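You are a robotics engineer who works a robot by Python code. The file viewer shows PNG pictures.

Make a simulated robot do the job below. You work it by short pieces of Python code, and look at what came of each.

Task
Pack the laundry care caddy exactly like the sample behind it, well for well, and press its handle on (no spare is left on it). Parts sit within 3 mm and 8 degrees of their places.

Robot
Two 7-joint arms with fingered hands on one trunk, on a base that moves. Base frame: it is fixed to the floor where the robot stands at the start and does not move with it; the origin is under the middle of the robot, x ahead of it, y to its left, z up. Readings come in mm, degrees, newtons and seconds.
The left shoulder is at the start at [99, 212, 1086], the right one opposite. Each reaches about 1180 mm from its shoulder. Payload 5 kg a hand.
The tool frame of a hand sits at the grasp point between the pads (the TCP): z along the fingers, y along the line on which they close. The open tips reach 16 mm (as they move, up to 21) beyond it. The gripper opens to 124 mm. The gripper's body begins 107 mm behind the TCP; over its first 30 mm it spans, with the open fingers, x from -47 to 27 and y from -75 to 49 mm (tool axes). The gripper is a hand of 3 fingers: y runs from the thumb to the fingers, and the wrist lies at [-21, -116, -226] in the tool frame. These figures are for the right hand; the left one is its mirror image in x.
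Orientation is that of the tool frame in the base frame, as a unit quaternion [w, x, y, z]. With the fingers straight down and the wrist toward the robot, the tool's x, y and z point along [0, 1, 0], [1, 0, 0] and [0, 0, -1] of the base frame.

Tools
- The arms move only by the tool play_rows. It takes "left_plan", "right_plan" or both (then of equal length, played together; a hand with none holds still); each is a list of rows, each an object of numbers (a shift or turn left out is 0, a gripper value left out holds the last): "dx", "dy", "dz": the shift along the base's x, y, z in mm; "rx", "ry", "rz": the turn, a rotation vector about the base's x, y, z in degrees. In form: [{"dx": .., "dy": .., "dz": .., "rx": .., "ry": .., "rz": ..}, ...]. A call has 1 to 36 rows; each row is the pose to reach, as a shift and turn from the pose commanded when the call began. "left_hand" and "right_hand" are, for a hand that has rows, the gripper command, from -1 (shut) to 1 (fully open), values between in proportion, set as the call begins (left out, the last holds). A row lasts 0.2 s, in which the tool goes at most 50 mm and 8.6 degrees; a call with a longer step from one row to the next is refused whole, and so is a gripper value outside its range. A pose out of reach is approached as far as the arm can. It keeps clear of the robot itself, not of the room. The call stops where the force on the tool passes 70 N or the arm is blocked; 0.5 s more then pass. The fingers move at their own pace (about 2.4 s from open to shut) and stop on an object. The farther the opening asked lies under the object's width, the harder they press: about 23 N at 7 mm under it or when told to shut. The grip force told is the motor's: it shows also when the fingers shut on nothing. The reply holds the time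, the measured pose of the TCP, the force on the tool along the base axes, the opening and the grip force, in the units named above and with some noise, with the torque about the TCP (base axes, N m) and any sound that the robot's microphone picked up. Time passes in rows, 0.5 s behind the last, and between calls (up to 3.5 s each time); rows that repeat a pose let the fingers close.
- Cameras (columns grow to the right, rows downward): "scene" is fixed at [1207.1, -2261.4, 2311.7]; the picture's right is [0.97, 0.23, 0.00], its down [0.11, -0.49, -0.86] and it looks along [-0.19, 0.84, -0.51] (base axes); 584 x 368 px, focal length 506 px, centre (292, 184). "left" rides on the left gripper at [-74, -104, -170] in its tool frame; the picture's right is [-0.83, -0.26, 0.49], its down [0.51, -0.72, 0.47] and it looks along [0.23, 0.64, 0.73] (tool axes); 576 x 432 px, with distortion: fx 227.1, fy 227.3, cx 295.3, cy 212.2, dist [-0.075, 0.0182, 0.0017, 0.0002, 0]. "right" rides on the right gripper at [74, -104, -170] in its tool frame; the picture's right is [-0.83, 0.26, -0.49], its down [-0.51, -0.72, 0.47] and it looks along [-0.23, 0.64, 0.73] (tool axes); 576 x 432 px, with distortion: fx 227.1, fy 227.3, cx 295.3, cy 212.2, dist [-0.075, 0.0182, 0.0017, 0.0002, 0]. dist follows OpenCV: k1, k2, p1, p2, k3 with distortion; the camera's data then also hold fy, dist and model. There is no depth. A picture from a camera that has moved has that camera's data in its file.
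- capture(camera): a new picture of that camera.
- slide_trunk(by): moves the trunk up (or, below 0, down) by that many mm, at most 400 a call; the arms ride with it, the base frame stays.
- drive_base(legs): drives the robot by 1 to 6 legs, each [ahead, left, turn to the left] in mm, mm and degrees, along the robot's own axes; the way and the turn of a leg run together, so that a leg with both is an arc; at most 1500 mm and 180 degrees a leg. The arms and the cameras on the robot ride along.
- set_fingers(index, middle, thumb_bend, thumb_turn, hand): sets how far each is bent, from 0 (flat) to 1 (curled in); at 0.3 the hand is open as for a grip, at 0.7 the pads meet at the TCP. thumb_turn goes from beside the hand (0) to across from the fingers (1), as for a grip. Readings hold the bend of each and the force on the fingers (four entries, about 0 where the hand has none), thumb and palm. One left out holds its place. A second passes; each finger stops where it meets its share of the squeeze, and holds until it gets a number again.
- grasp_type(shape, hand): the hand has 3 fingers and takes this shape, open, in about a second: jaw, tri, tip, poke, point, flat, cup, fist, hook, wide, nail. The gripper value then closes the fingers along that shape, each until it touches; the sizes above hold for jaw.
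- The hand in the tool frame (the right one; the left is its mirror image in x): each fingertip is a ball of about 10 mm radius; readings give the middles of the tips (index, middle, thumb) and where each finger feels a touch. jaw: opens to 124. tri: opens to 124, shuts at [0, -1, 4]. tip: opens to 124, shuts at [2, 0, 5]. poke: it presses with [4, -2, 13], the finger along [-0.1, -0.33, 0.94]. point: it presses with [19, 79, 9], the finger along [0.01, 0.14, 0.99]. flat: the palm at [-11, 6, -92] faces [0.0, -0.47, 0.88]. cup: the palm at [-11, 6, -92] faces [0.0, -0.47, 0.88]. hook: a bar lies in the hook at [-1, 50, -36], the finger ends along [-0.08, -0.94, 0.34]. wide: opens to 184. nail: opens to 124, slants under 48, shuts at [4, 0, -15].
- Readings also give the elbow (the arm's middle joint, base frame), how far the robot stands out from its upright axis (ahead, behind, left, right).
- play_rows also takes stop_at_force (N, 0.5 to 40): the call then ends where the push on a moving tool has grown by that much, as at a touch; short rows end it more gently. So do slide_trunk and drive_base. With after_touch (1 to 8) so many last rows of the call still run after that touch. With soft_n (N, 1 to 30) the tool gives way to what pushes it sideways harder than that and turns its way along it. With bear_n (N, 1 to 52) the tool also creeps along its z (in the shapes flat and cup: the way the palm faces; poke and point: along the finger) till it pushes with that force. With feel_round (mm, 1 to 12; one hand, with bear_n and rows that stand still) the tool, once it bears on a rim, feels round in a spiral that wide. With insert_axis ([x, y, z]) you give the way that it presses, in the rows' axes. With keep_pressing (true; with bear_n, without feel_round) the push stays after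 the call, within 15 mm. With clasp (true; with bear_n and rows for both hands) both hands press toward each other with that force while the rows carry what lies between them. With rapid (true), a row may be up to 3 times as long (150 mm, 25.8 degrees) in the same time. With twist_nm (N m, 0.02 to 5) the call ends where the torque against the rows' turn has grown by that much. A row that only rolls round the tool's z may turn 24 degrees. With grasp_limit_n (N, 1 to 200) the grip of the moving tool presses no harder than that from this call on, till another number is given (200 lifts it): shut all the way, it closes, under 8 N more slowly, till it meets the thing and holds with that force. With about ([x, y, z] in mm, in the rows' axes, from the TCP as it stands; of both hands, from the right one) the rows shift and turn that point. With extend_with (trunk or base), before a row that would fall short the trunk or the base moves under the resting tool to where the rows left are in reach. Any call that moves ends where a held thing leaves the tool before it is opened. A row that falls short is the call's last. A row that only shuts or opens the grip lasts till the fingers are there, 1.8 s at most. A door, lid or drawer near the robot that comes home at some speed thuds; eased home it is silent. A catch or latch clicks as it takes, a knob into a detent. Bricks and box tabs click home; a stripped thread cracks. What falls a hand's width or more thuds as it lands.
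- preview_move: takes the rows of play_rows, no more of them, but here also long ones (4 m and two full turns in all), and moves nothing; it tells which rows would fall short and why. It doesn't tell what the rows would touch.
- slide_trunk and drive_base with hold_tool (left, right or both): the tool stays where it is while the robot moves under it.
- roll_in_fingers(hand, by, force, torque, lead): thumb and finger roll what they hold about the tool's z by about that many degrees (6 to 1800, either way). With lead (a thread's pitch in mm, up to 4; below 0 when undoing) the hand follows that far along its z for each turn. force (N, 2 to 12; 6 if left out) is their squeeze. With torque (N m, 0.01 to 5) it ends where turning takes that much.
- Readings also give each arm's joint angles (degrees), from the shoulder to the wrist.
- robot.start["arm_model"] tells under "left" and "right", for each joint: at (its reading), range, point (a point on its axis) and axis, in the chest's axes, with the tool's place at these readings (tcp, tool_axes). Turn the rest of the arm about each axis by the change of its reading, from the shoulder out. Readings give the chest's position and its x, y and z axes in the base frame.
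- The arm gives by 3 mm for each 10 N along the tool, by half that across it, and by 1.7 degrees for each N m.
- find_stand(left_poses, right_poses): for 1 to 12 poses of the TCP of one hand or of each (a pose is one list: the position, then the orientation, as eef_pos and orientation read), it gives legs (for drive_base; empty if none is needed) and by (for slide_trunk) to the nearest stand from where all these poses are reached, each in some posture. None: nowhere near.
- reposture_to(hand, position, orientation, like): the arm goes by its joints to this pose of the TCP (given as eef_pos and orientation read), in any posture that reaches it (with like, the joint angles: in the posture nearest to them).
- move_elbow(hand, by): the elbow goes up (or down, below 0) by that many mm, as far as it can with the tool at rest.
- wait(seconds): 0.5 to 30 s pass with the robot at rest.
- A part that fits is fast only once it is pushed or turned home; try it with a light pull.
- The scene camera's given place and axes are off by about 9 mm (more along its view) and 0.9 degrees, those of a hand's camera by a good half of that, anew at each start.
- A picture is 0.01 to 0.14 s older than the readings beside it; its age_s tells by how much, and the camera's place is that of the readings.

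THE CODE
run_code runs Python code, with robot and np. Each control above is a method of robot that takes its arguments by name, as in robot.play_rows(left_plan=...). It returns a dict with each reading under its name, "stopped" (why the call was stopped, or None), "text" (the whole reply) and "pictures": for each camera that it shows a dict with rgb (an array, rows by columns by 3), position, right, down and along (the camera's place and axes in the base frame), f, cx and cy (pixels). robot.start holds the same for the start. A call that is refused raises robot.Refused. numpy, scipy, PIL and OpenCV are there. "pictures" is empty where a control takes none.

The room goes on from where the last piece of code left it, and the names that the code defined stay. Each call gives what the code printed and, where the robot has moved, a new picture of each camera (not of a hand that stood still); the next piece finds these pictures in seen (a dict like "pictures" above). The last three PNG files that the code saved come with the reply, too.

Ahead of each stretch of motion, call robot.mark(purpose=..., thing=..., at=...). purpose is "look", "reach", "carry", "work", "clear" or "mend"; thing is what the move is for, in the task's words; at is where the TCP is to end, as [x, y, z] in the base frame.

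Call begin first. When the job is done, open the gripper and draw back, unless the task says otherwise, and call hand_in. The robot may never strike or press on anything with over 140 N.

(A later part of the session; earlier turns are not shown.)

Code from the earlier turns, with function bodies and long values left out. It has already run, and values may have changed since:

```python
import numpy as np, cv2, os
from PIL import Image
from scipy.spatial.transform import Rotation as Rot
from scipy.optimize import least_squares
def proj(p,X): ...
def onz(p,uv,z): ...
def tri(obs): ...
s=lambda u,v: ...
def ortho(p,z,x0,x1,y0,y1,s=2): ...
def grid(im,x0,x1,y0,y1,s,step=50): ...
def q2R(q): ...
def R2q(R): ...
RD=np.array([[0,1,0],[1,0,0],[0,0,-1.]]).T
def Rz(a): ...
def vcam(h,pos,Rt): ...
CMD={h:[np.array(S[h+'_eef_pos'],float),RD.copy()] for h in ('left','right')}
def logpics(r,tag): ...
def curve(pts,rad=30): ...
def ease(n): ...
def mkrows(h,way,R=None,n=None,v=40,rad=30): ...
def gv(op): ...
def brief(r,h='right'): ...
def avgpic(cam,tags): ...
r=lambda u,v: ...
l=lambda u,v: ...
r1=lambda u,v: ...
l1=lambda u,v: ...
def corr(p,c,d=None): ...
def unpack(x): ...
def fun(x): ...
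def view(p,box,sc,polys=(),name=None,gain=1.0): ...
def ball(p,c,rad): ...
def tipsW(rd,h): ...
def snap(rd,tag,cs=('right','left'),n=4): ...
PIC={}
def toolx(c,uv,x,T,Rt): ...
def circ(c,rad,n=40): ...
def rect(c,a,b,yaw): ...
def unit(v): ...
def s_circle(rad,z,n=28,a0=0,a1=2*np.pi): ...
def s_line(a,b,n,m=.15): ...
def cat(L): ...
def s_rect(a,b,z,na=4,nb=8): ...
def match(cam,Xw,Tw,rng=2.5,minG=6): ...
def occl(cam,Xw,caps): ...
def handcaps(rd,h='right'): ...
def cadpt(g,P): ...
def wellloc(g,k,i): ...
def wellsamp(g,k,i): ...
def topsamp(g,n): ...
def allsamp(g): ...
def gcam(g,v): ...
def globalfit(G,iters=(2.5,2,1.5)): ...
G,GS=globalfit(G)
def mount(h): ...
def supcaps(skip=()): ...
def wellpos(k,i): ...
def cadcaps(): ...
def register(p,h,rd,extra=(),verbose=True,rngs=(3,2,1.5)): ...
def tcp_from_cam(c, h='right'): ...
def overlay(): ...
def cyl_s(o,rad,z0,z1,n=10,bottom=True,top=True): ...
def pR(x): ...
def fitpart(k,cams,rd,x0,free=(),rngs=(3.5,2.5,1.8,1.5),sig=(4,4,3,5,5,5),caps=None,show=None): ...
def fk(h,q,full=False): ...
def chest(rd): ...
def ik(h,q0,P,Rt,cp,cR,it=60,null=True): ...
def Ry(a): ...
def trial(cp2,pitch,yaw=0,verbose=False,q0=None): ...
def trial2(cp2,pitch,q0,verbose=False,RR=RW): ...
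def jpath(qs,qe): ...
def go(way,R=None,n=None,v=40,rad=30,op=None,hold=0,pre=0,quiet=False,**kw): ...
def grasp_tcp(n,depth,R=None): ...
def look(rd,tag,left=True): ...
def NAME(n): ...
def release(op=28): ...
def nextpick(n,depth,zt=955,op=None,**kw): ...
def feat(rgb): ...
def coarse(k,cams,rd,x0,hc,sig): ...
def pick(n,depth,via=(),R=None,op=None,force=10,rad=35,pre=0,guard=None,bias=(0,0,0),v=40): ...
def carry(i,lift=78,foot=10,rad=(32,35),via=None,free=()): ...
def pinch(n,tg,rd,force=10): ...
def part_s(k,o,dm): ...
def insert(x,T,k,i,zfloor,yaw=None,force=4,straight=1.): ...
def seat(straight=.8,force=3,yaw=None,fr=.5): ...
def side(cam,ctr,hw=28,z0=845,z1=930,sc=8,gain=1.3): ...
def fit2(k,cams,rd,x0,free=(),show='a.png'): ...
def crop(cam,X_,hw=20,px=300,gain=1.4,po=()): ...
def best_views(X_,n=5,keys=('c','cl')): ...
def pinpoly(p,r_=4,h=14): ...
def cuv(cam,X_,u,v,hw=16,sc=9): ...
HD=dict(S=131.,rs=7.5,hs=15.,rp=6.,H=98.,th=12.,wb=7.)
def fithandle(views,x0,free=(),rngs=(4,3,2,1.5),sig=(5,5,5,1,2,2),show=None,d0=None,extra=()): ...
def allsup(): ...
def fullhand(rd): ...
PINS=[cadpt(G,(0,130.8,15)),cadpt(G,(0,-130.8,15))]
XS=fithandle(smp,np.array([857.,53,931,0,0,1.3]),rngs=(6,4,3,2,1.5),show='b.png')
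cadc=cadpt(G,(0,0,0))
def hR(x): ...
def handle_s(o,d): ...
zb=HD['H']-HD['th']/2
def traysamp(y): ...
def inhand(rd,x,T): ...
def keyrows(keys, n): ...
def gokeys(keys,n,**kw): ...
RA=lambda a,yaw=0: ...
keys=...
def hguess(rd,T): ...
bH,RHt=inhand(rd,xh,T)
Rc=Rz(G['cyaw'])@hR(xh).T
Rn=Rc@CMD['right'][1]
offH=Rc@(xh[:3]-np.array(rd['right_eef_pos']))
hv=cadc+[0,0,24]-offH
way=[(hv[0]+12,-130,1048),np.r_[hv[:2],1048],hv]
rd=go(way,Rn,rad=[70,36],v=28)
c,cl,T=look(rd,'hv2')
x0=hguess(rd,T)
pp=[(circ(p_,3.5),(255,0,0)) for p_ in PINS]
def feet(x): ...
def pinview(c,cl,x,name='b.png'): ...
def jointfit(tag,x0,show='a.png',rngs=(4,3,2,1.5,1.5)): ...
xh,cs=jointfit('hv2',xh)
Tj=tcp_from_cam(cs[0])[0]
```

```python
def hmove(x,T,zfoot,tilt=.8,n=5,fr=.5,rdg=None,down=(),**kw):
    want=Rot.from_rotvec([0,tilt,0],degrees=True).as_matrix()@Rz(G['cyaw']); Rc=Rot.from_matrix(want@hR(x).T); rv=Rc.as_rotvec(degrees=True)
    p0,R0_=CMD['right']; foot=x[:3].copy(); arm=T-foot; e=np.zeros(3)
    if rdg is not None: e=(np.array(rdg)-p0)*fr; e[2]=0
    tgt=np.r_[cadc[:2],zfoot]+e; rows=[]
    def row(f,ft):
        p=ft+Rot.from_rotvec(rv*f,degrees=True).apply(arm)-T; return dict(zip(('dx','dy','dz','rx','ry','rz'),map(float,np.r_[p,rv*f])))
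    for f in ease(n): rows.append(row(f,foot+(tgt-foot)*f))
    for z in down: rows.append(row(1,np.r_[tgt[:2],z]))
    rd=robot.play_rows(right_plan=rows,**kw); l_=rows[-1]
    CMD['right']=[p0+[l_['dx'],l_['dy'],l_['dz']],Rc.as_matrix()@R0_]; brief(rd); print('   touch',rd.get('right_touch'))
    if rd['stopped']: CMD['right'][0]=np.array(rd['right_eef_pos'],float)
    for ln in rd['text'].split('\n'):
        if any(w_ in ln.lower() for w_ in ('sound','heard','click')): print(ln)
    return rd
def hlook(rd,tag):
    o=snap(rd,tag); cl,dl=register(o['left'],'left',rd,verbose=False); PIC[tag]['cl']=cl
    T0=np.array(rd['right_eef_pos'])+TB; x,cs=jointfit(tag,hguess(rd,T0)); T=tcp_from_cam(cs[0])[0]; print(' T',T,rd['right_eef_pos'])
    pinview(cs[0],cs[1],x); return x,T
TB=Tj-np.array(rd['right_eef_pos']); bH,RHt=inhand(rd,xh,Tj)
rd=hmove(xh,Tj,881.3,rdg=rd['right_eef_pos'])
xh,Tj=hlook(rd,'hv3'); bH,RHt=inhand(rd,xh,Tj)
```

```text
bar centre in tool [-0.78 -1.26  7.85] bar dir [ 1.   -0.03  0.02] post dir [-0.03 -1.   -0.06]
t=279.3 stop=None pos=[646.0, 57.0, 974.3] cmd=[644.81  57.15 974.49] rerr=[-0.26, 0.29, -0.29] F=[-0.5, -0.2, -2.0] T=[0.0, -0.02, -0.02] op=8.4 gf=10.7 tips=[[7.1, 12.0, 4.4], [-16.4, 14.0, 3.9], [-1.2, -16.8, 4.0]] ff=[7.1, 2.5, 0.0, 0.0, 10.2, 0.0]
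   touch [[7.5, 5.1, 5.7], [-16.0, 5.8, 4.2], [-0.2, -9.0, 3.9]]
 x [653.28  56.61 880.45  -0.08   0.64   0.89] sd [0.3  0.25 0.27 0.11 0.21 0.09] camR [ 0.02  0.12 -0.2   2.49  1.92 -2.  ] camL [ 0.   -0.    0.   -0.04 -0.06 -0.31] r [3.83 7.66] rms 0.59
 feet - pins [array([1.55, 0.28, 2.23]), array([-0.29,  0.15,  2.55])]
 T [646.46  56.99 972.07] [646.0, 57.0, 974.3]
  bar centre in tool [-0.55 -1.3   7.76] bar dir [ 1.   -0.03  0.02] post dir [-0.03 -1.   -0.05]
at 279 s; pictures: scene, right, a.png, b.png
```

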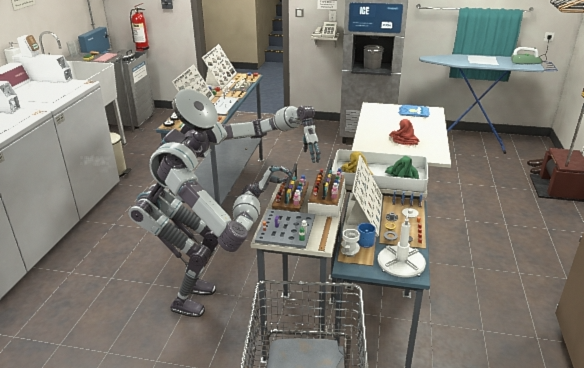

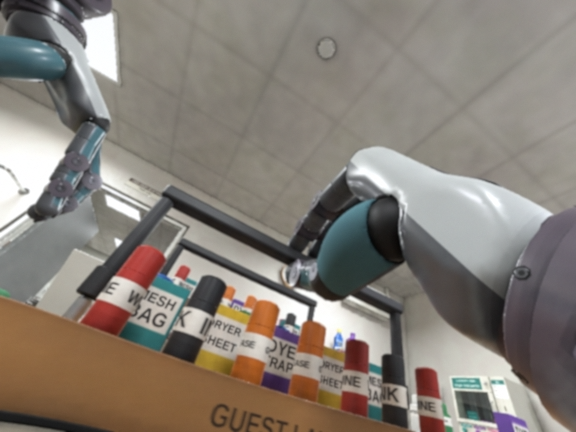

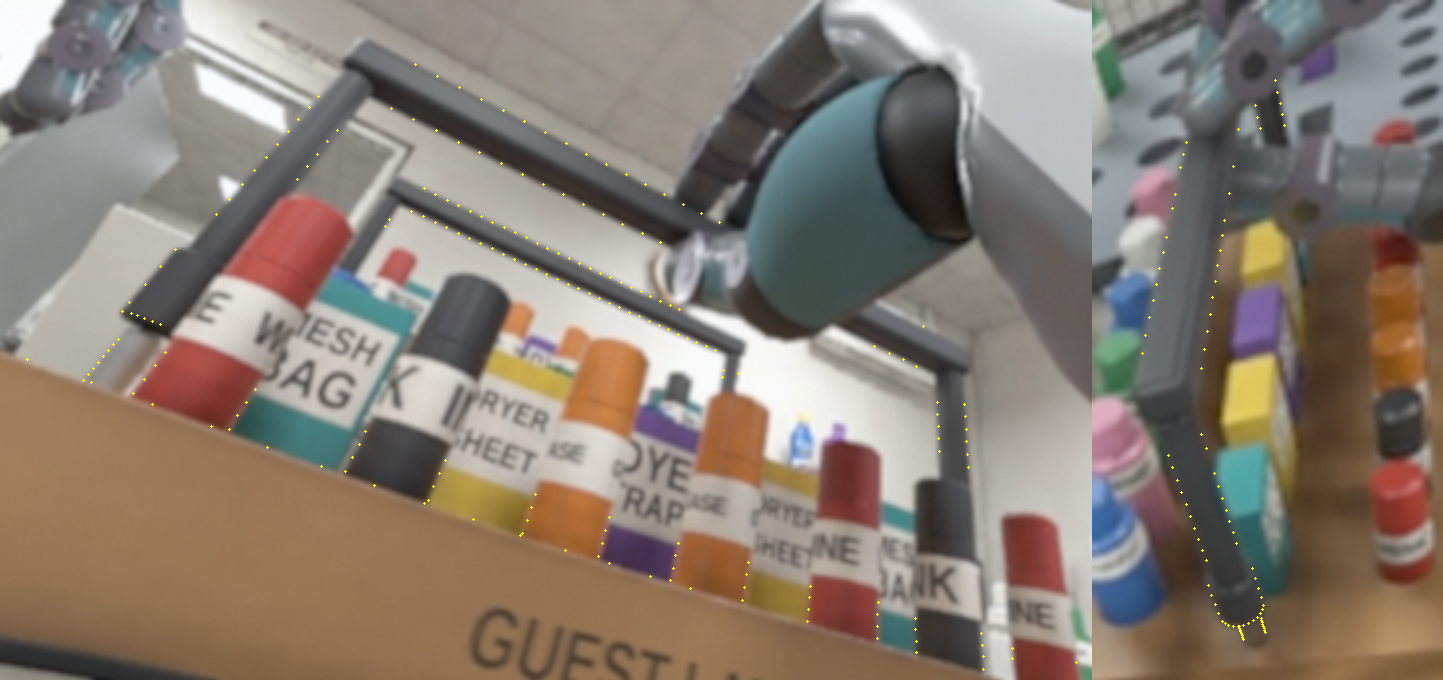

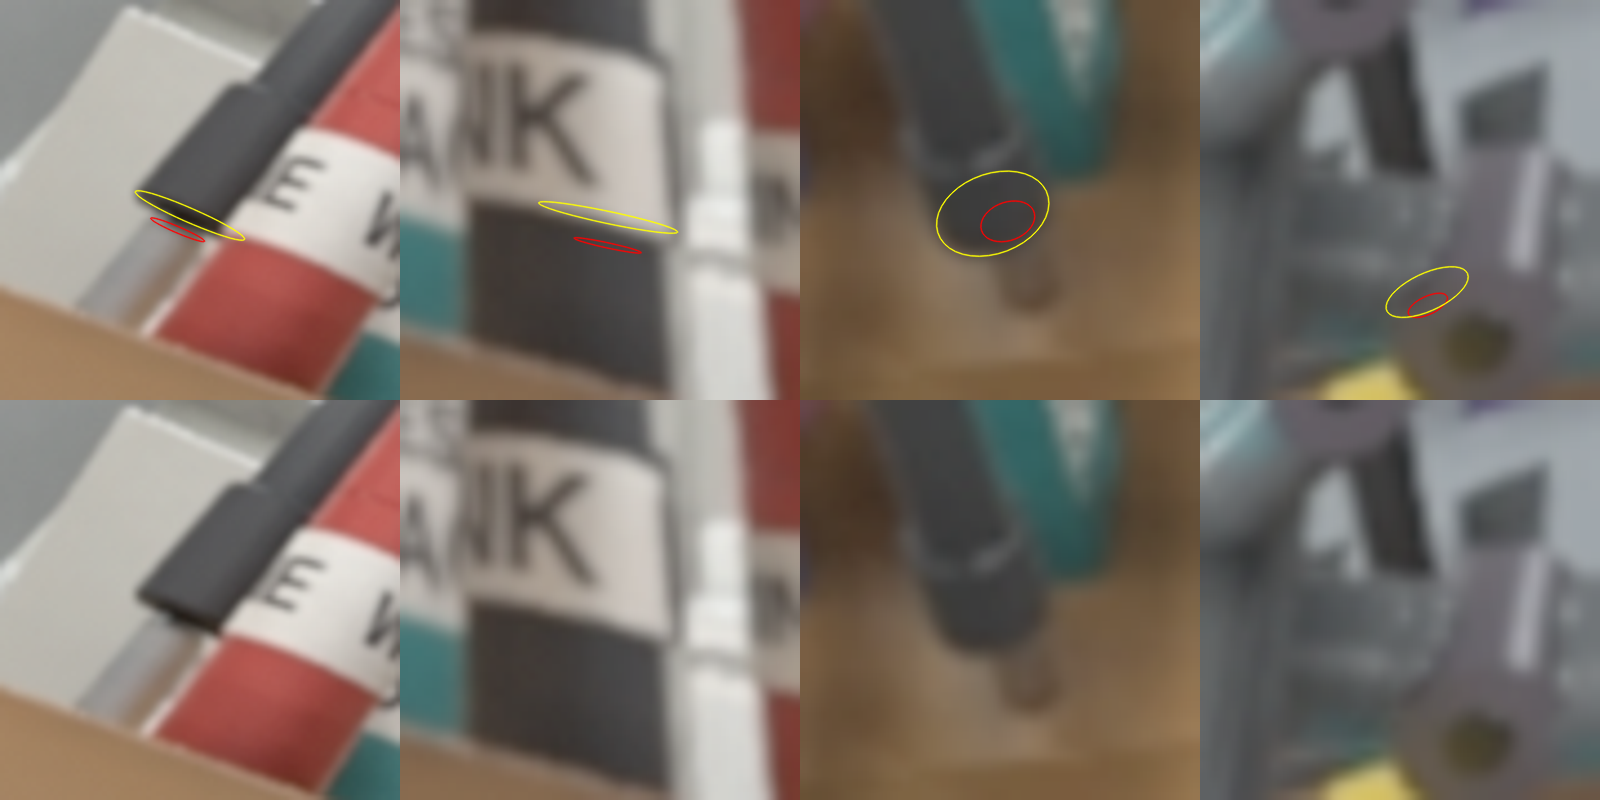

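```python
TB=Tj-np.array(rd['right_eef_pos'])
x_=xh.copy(); x_[0]+=.3; x_[5]+=.08
robot.mark(purpose='work',thing='handle',at=[645,57,958])
rd=hmove(x_,Tj,879.3,tilt=.6,n=2,rdg=rd['right_eef_pos'],down=(878.2,877,875.8,874.4,873),stop_at_force=3)
xh,Tj=hlook(rd,'hv4'); inhand(rd,xh,Tj)
```

```text
t=281.0 stop=None pos=[643.7, 56.9, 966.7] cmd=[644.41  56.69 967.03] rerr=[-0.3, 0.15, -0.1] F=[-0.2, -0.9, -0.5] T=[-0.01, 0.04, 0.0] op=8.4 gf=11.2 tips=[[7.1, 12.0, 4.4], [-16.4, 14.0, 3.9], [-1.2, -16.8, 4.0]] ff=[7.0, 2.3, 0.1, 0.1, 10.2, 0.0]
   touch [[7.0, 4.7, 5.2], [-15.8, 5.0, 4.1], [0.0, -8.4, 4.2]]
 x [652.38  56.2  875.41  -0.34   0.27   1.51] sd [0.46 0.5  0.87 0.14 0.18 0.09] camR [ 0.04  0.94 -0.45  0.72  2.57  3.4 ] camL [ 0.   -0.    0.    0.11 -2.13 -0.1 ] r [3.5  7.66] rms 0.65
 feet - pins [array([-0.75, -0.16, -3.42]), array([ 0.22, -0.23, -1.88])]
 T [646.37  56.98 967.94] [643.7, 56.9, 966.7]
  bar centre in tool [-0.57 -2.17  6.32] bar dir [ 1.   -0.03  0.01] post dir [-0.03 -1.   -0.05]
at 281 s; pictures: scene, right, a.png, b.png
```

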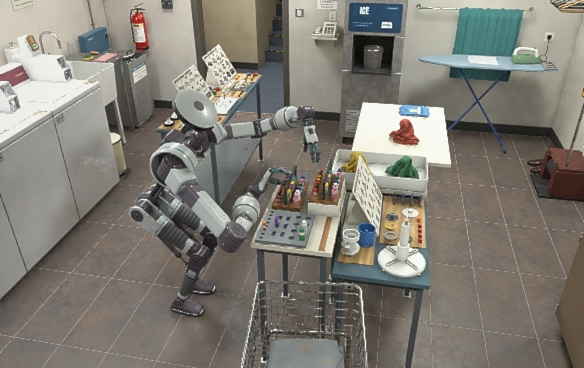

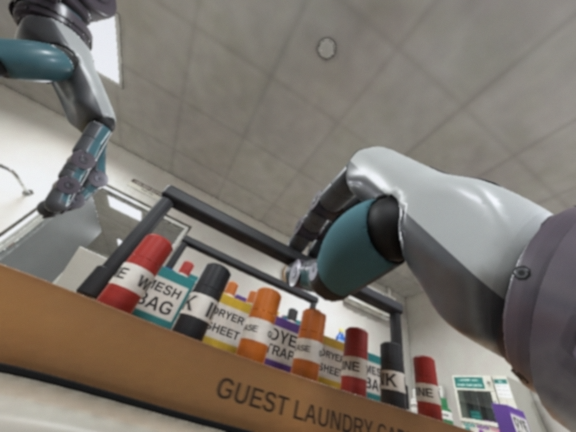

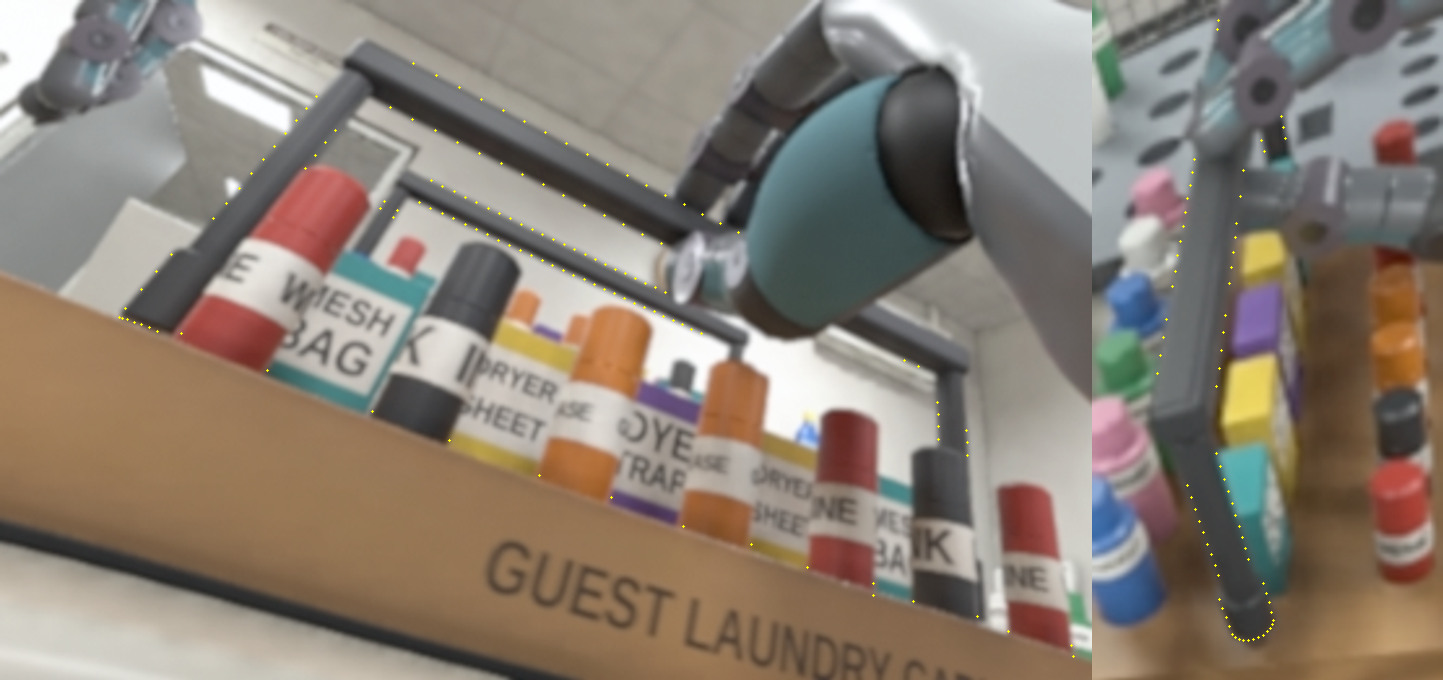

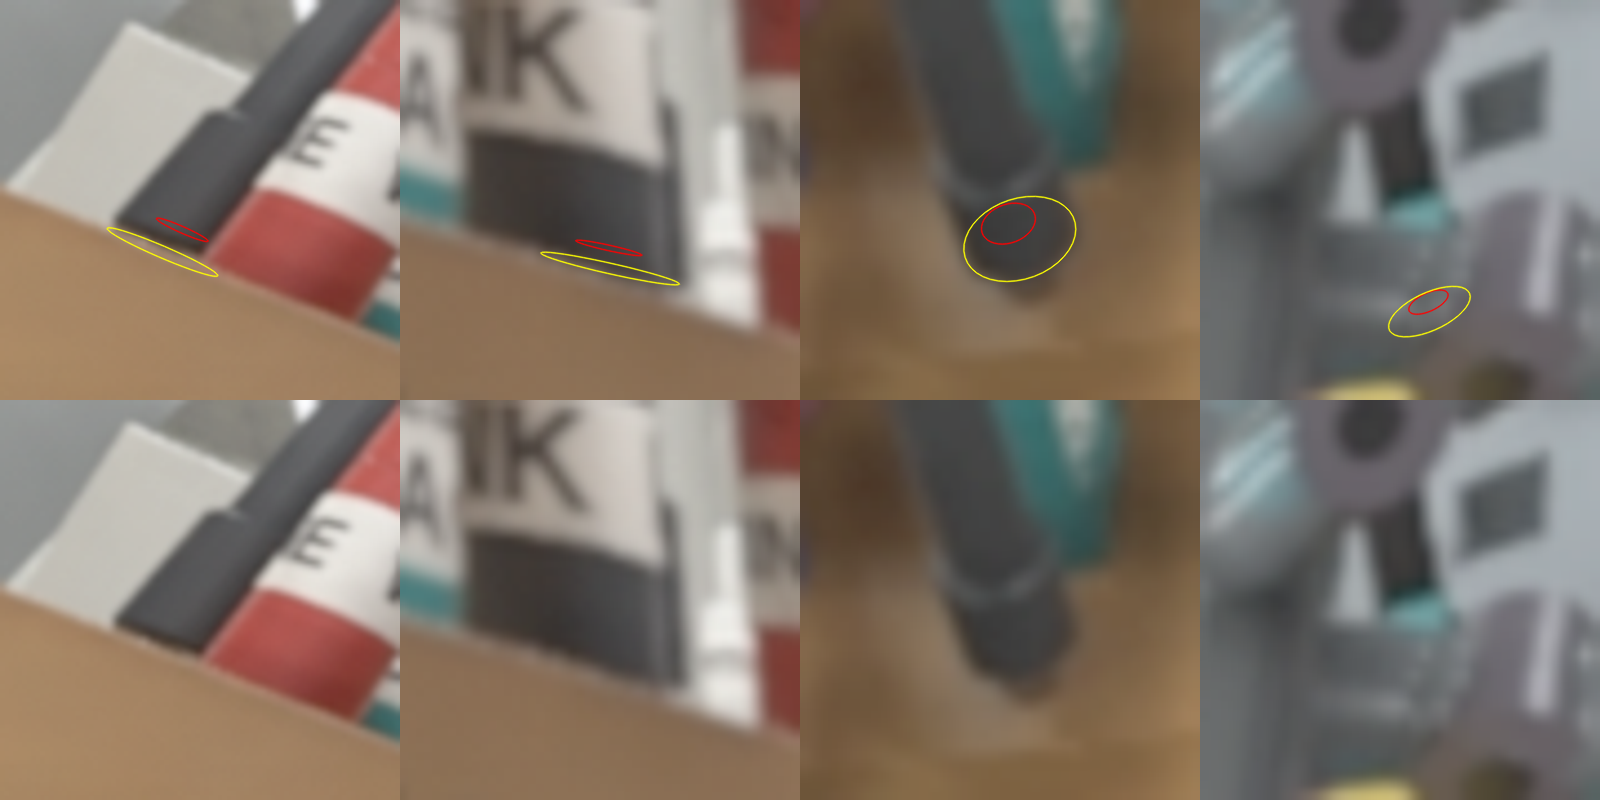

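```python
p0=CMD['right'][0].copy()
rd=robot.play_rows(right_plan=[dict(dz=-1.5*j) for j in range(1,5)],stop_at_force=3.5)
CMD['right'][0]=np.array(rd['right_eef_pos'],float) if rd['stopped'] else p0+[0,0,-6]
brief(rd); print(rd.get('right_touch')); print([l_ for l_ in rd['text'].split('\n') if not l_.startswith(('left','right'))])
o=snap(rd,'hv5'); cl,dl=register(o['left'],'left',rd,verbose=False); PIC['hv5']['cl']=cl
x0=np.r_[cadc[:2],867,0,0,G['cyaw']]
xh=fithandle([(cl,fullhand(rd)+cadcaps())],x0,rngs=(4,3,2,1.5),sig=(.5,.4,4,.6,2,.1))
Image.fromarray(np.hstack([view(cl,(345,0,475,175),4.5,gain=1.3),crop(cl,PINS[0]-[0,0,5],20,787,po=[(circ(feet(xh)[0],7.3),(255,255,0)),(circ(PINS[0]-[0,0,15],7.3),(255,0,0))])[:787,:787]])).save('a.png')
```

```text
t=282.2 stop=None pos=[644.4, 55.9, 960.3] cmd=[644.41  56.69 961.03] rerr=[-0.3, 0.26, -0.1] F=[0.4, 0.4, -0.4] T=[0.01, -0.02, -0.01] op=8.8 gf=10.8 tips=[[7.1, 12.0, 4.4], [-14.9, 14.8, 4.3], [-0.1, -17.8, 3.9]] ff=[7.6, 2.1, 0.0, 0.0, 10.4, 0.1]
[[7.6, 4.9, 5.1], [-15.5, 6.5, 3.7], [-0.3, -9.2, 3.8]]
['t: 282.2', 'trunk travel left (down, up): [-286.0, 278.0]', 'robot x, y, heading: [0.9, 0.5, -0.2]', 'stands out: [776.0, 296.0, 723.0, 487.0]', 'chest position: [81.6, 0.4, 1109.2]', 'chest axes: [[0.8129, 0.0, -0.5824], [0.0, 1.0, 0.0001], [0.5824, 0.0, 0.8129]]']
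 handle [651.99  56.39 868.33  -1.13   0.24   1.32] sd [0.29 0.39 1.07 0.43 0.27 0.08] n [74] rms 0.61
at 282 s; pictures: scene, right, a.png
```

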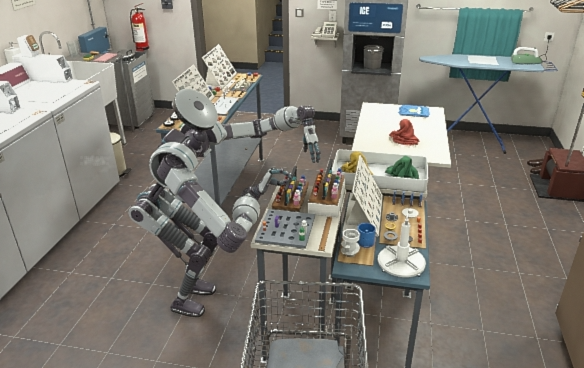

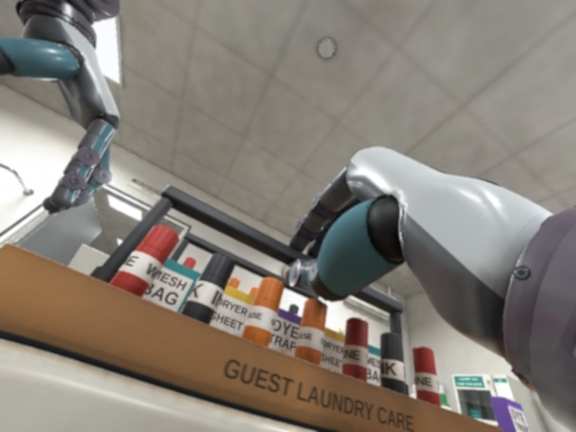

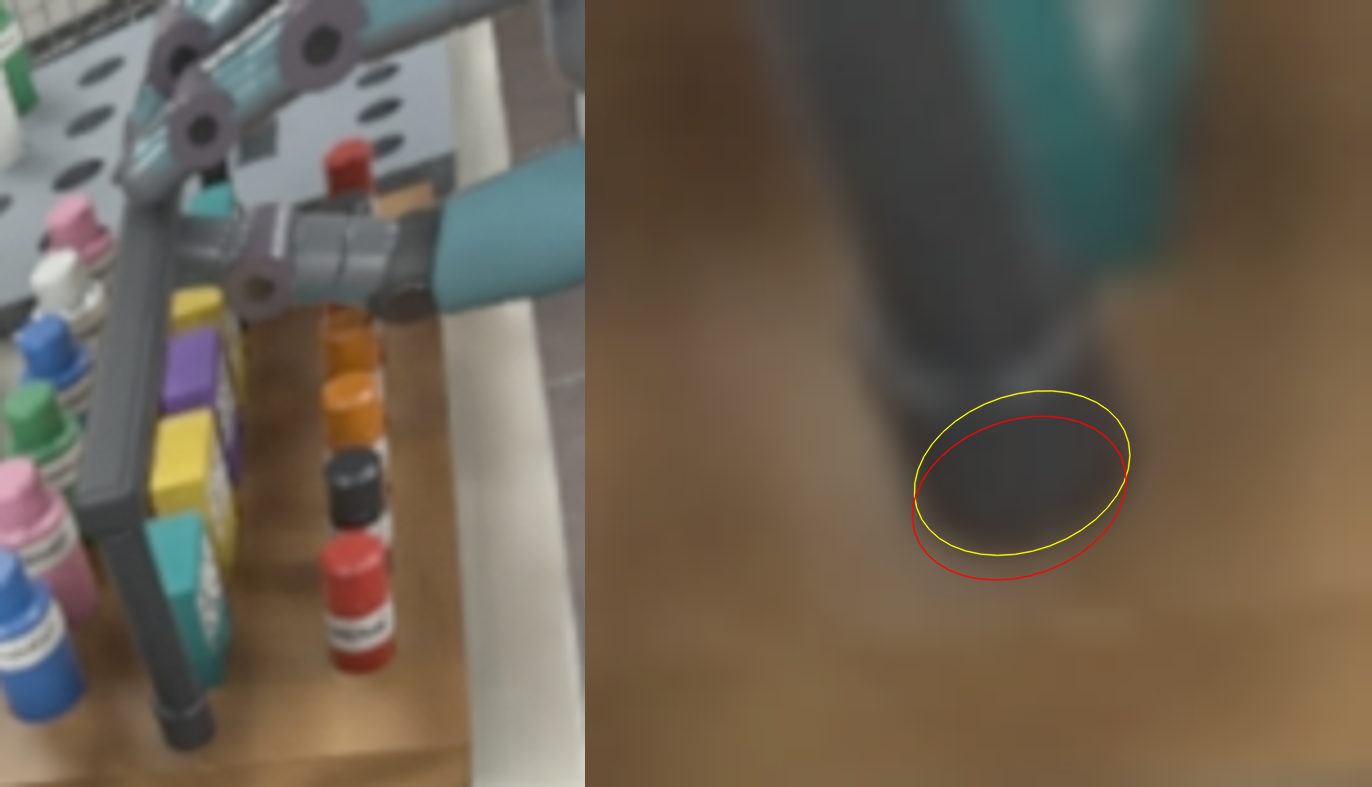

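```python
fd=RD@unit([-.1,-.33,.94]); ax=np.cross(fd,[0,0,-1.]); RP=Rot.from_rotvec(unit(ax)*np.arcsin(np.linalg.norm(ax))).as_matrix()@RD
print(Rot.from_matrix(RP@RD.T).as_rotvec(degrees=True))
TIP=np.array([4,-2,13.]); top=cadc+[0,0,97.3]; tP=top-RP@TIP; print(tP)
R_=CMD['right'][1]
keys=[((622,57,961.5),R_),((612,57,985),RA(-86,1.5)),((625,56,1015),RA(-55,1)),(tP+[0,0,38],RP)]
print(robot.preview_move(right_plan=keyrows(keys,22))['text'])
robot.mark(purpose='clear',thing='handle',at=[float(a) for a in tP+[0,0,38]])
rd=go([CMD['right'][0]],n=1,op=24)
o=snap(rd,'hrel'); cl,dl=register(o['left'],'left',rd,verbose=False)
xh=fithandle([(cl,fullhand(rd)+cadcaps())],x0,rngs=(4,3,2,1.5),sig=(.5,.4,4,.6,2,.1)); print(feet(xh))
if max(rd['right_finger forces'])<1:
    rd=gokeys(keys,22)
    c,cl,T=look(rd,'hup')
    xh=fithandle([(c,handcaps(rd)+cadcaps()),(cl,fullhand(rd)+cadcaps())],xh,rngs=(4,3,2,1.5),sig=(2,2,4,1,2,.5),show='a.png'); print(feet(xh))
```

```text
[  5.84 -19.28   0.  ]
[650.31  51.08 972.83]
every row is in reach
right fingertips at the last pose, as now bent (base frame): [[663.0, 59.0, 1010.0], [665.0, 36.0, 1010.0], [635.0, 52.0, 1001.0]]
t=283.5 stop=None pos=[643.0, 57.1, 961.0] cmd=[644.41  56.69 961.03] rerr=[-0.24, 0.44, -0.15] F=[0.0, 0.6, 5.1] T=[0.02, 0.22, -0.01] op=25.0 gf=0.1 tips=[[8.0, 21.4, 3.9], [-14.8, 20.6, 4.8], [0.4, -24.5, 2.5]] ff=[0.0, 0.1, 0.0, 0.1, 4.2, 0.0]
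   touch [None, None, [0.8, -55.4, -48.4]]
 handle [651.05  59.32 866.83   0.18  -0.15   1.36] sd [0.3  1.18 1.21 0.37 0.21 0.07] n [83] rms 0.78
[array([647.95, 190.13, 867.23]), array([654.16, -71.5 , 866.43])]
at 284 s; pictures: scene, right
```

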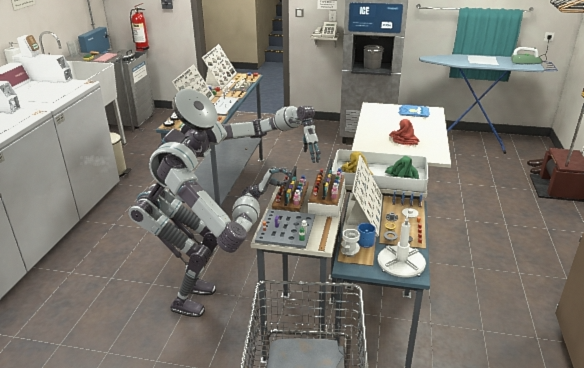

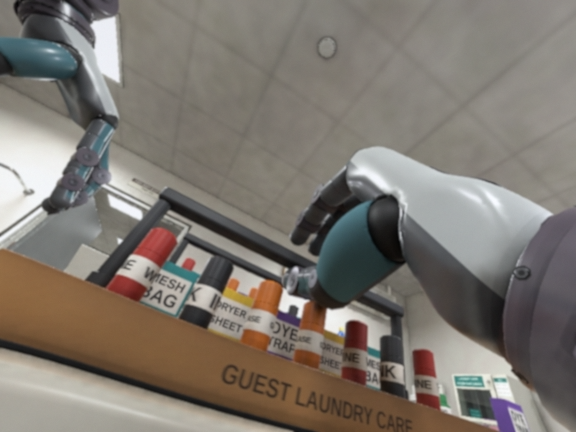

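```python
keys=[((642,57,964.8),R_),((622,57,965.5),R_),((612,57,988),RA(-86,1.5)),((625,56,1015),RA(-55,1)),(tP+[0,0,38],RP)]
rows=keyrows(keys,24); print([(round(r_['dx'],1),round(r_['dz'],1)) for r_ in rows[:8]])
rd=gokeys(keys,24)
c,cl,T=look(rd,'hup')
xh=fithandle([(c,handcaps(rd)+cadcaps()),(cl,fullhand(rd)+cadcaps())],np.r_[cadc[:2],866,0,0,1.3],rngs=(4,3,2,1.5),sig=(2,2,4,1,2,.5),show='a.png'); print(feet(xh))
```

```text
[(-0.8, 1.7), (-3.8, 3.9), (-12.6, 4.2), (-22.6, 4.5), (-27.7, 10.1), (-31.6, 21.8), (-32.3, 29.5), (-31.6, 35.4)]
t=287.6 stop=stopped in row 19 (right hand): the arm was blocked; the commanded pose is now the measured one pos=[637.9, 54.8, 1014.2] cmd=[ 650.31   51.08 1010.83] rerr=[-3.31, -16.53, -0.92] F=[0.2, 0.0, 0.1] T=[0.01, -0.06, -0.01] op=23.3 gf=0.1 tips=[[9.7, 20.9, 5.2], [-14.8, 20.6, 4.8], [-0.3, -22.1, 4.5]] ff=[0.0, 0.0, 0.1, 0.0, 0.0, 0.1]
   touch None joints [95.4, 18.0, -58.5, 138.4, -1.2, -114.9, 61.3] elbow [506.8, -329.1, 878.8]
Traceback (most recent call last):
  File "code72", line 4, in <module>
    rd=gokeys(keys,24)
  File "code64", line 12, in gokeys
    CMD['right']=[np.array(rd['right_eef_pos'],float),q2R(rd['right_orientation'])]; raise RuntimeError(rd['stopped'])
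                                                                                     ^^^^^^^^^^^^^^^^^^^^^^^^^^^^^^^^^
RuntimeError: stopped in row 19 (right hand): the arm was blocked; the commanded pose is now the measured one
at 288 s; pictures: scene, right
```

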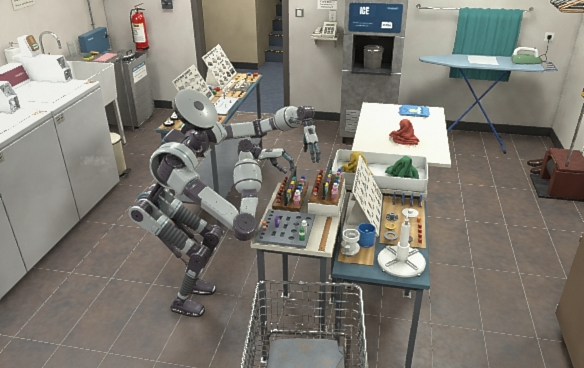

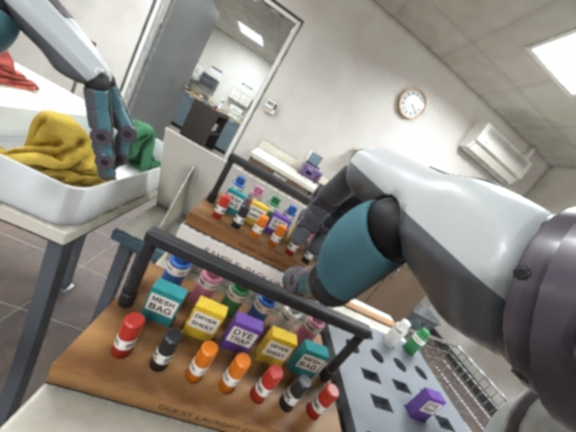

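```python
rd=robot.wait(seconds=.5); print(rd['text'])
c,cl,T=look(rd,'blk')
o=snap(rd,'blkS',('scene',),8)
view(o['scene'],(215,175,305,265),12,[],'b.png',gain=1.2)
view(c,(300,280,576,432),5,overlay(),'c.png',gain=1.3)
xh=fithandle([(c,handcaps(rd)+cadcaps()),(cl,fullhand(rd)+cadcaps())],np.r_[cadc[:2],866,0,0,1.3],rngs=(4,3,2,1.5),sig=(2,2,4,1,2,.5),show='a.png'); print(feet(xh))
```

```text
t: 288.1
left_eef_pos: [698.6, 359.4, 951.7]
left_orientation: [0.002, 0.953, 0.303, 0.001]
left_force: [0.0, -1.0, -0.6]
left_mean force: [-0.37, -0.09, -0.21]
left_torque: [0.01, 0.0, 0.01]
left_opening: 123.7
left_gripper_force: 0.1
left_shape: jaw
left_bend: [0.3, 0.3, 0.3, 0.97]
left_finger forces: [0.0, 0.1, 0.0, 0.0, 0.0, 0.0]
left_fingertips: [[-9.2, 71.6, 4.5], [16.2, 72.3, 4.8], [0.0, -71.3, 2.5]]
left_joint angles: [84.7, 62.9, -26.2, 105.7, 93.3, -84.8, -21.8]
left_elbow: [292.9, 628.5, 968.3]
right_eef_pos: [637.9, 54.8, 1014.1]
right_orientation: [0.203, 0.669, 0.676, 0.232]
right_force: [0.8, 0.2, -0.1]
right_mean force: [0.15, -0.49, 0.31]
right_torque: [0.0, 0.0, -0.01]
right_opening: 23.3
right_gripper_force: 0.0
right_shape: jaw
right_bend: [0.62, 0.62, 0.62, 1.0]
right_finger forces: [0.0, 0.0, 0.0, 0.1, 0.1, 0.0]
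right_fingertips: [[9.7, 20.9, 5.2], [-14.8, 20.6, 4.8], [-0.3, -22.1, 4.5]]
right_joint angles: [95.4, 18.0, -58.5, 138.4, -1.2, -114.9, 61.3]
right_elbow: [506.8, -329.1, 878.8]
trunk travel left (down, up): [-286.0, 278.0]
robot x, y, heading: [0.9, 0.5, -0.2]
stands out: [776.0, 296.0, 723.0, 424.0]
chest position: [80.3, -0.4, 1109.0]
chest axes: [[0.8126, 0.0, -0.5829], [0.0, 1.0, 0.0], [0.5829, 0.0, 0.8126]]
stops so far: 1
 look blk T [ 637.87   53.48 1012.66] reading [637.9, 54.8, 1014.1] d [ 0.02 -0.   -0.02  0.21  0.52 -0.81]
 handle [651.27  56.11 864.8    0.     0.31   1.29] sd [0.15 0.12 0.13 0.07 0.13 0.05] n [121, 109] rms 0.72
[array([648.33, 186.93, 864.82]), array([654.2 , -74.71, 864.77])]
at 288 s; pictures: scene, b.png, c.png, a.png
```

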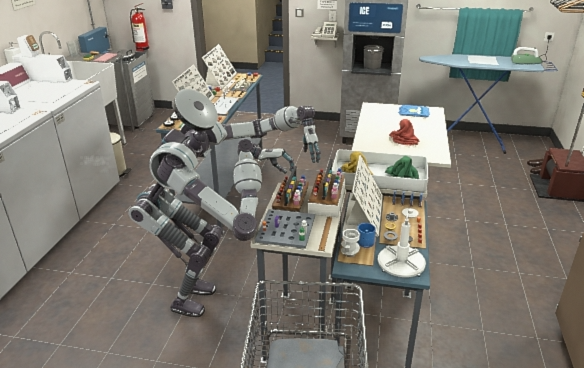

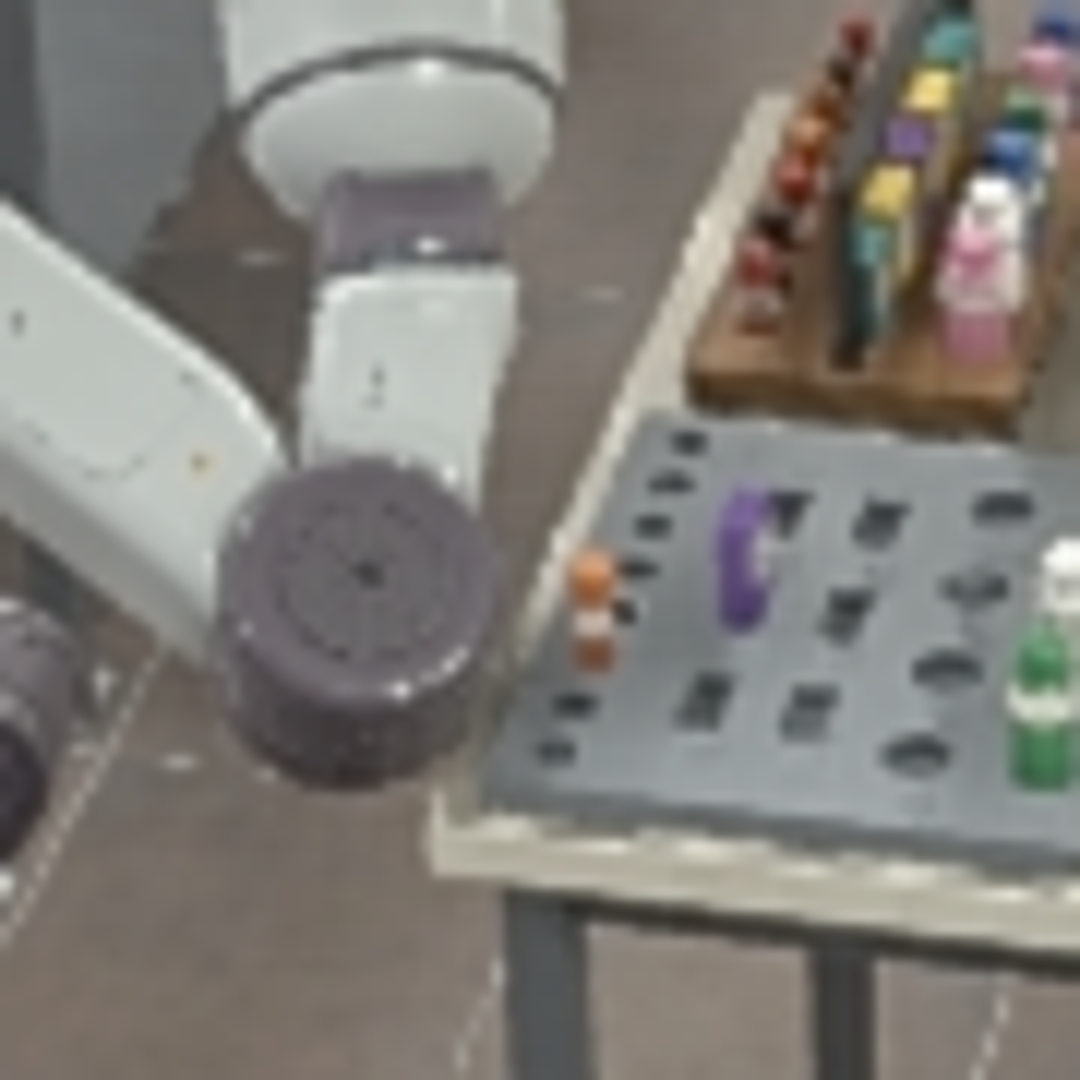

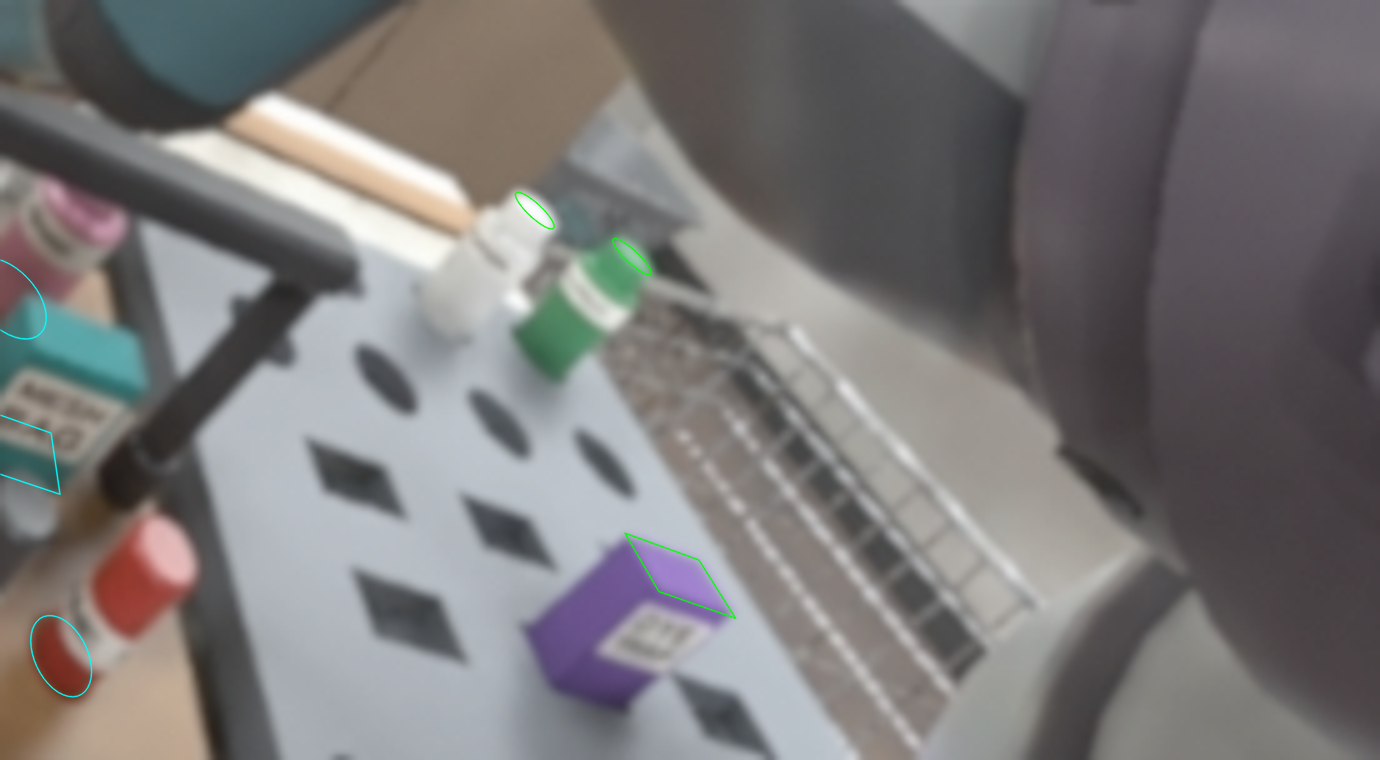

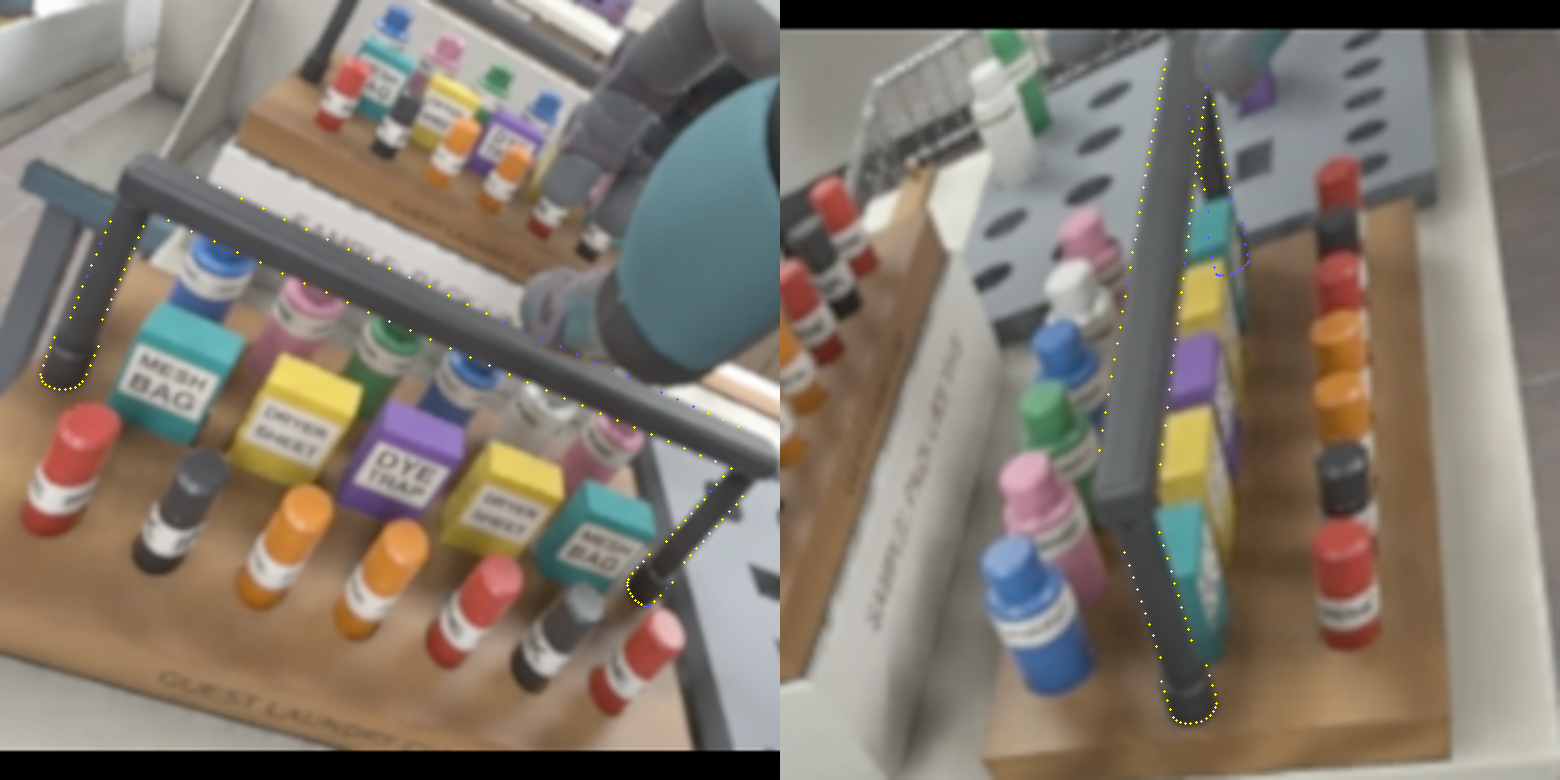

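```python
robot.mark(purpose='mend',thing='handle (elbow up to free the wrist)',at=[638,55,1014])
rd=robot.move_elbow(hand='right',by=260); CMD['right']=[np.array(rd['right_eef_pos'],float),q2R(rd['right_orientation'])]; brief(rd); print(rd['right_joint angles'],rd['right_elbow'])
if not rd['stopped'] and rd['right_elbow'][2]>1020:
    top=np.array([652.2,56.3,962.]); tP=top-RP@TIP
    robot.mark(purpose='reach',thing='handle',at=[float(a) for a in tP])
    rd=robot.grasp_type(shape='poke',hand='right'); brief(rd)
    rd=go([tP+[0,0,30],tP+[0,0,9]],RP,n=8,rad=15); print(rd['right_joint angles'],rd['right_elbow'])
    c,cl,T=look(rd,'pk0')
    xh=fithandle([(c,handcaps(rd)+cadcaps()),(cl,fullhand(rd)+cadcaps())],xh,rngs=(3,2,1.5),sig=(2,2,4,1,2,.5),show='a.png',extra=[(ball(cl,tipsW(rd,'right')[0],9.5),(255,0,0))]); print(feet(xh))
    print('tip',tipsW(rd,'right'),'bar top',xh[:3]+hR(xh)@[0,0,HD['H']])
```

```text
t=290.5 stop=None pos=[638.2, 54.7, 1013.8] cmd=[ 638.2   54.7 1013.8] rerr=[0.0, 0.0, 0.0] F=[0.4, 1.0, -0.8] T=[-0.02, 0.0, 0.02] op=23.3 gf=0.2 tips=[[9.7, 20.9, 5.2], [-14.8, 20.6, 4.8], [-0.3, -22.1, 4.5]] ff=[0.1, 0.0, 0.0, 0.1, 0.0, 0.0]
[130.3, 27.6, -89.7, 138.4, 23.2, -107.5, 99.5] [535.2, -399.0, 1135.1]
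t=292.1 stop=None pos=[638.0, 54.7, 1014.0] cmd=[ 638.2   54.7 1013.8] rerr=[-0.13, -0.02, -0.13] F=[0.3, 0.0, 0.1] T=[0.02, -0.01, 0.0] op=0.0 gf=0.1 tips=[[3.0, 12.0, 7.3], [-12.9, -4.7, -51.4], [51.8, 45.5, -36.8]] ff=[0.1, 0.1, 0.1, 0.0, 0.1, 0.1]
t=294.2 stop=None pos=[647.9, 50.4, 981.8] cmd=[649.87  50.99 983.46] rerr=[0.06, 0.24, -0.22] F=[-0.8, 0.9, 0.2] T=[-0.02, 0.02, 0.0] op=0.0 gf=0.1 tips=[[3.0, 12.0, 7.3], [-13.0, -4.3, -56.2], [50.6, 44.4, -36.9]] ff=[0.0, 0.1, 0.1, 0.0, 0.1, 0.1]
[127.0, 31.0, -82.6, 132.9, 39.8, -99.2, 96.9] [525.7, -430.2, 1115.8]
 look pk0 T [649.27  49.88 982.03] reading [647.9, 50.4, 981.8] d [ 0.03 -0.01 -0.04 -0.2  -0.16 -0.46]
 handle [651.77  56.4  864.8    0.12   0.08   1.34] sd [0.15 0.12 0.19 0.11 0.13 0.06] n [111, 109] rms 0.83
[array([648.71, 187.22, 865.09]), array([654.83, -74.41, 864.52])]
tip [[ 661.59   53.86  979.15]
 [ 625.67   31.96 1031.92]
 [ 677.19   96.13 1036.06]] bar top [651.91  56.19 961.87]
at 294 s; pictures: scene, right, a.png
```

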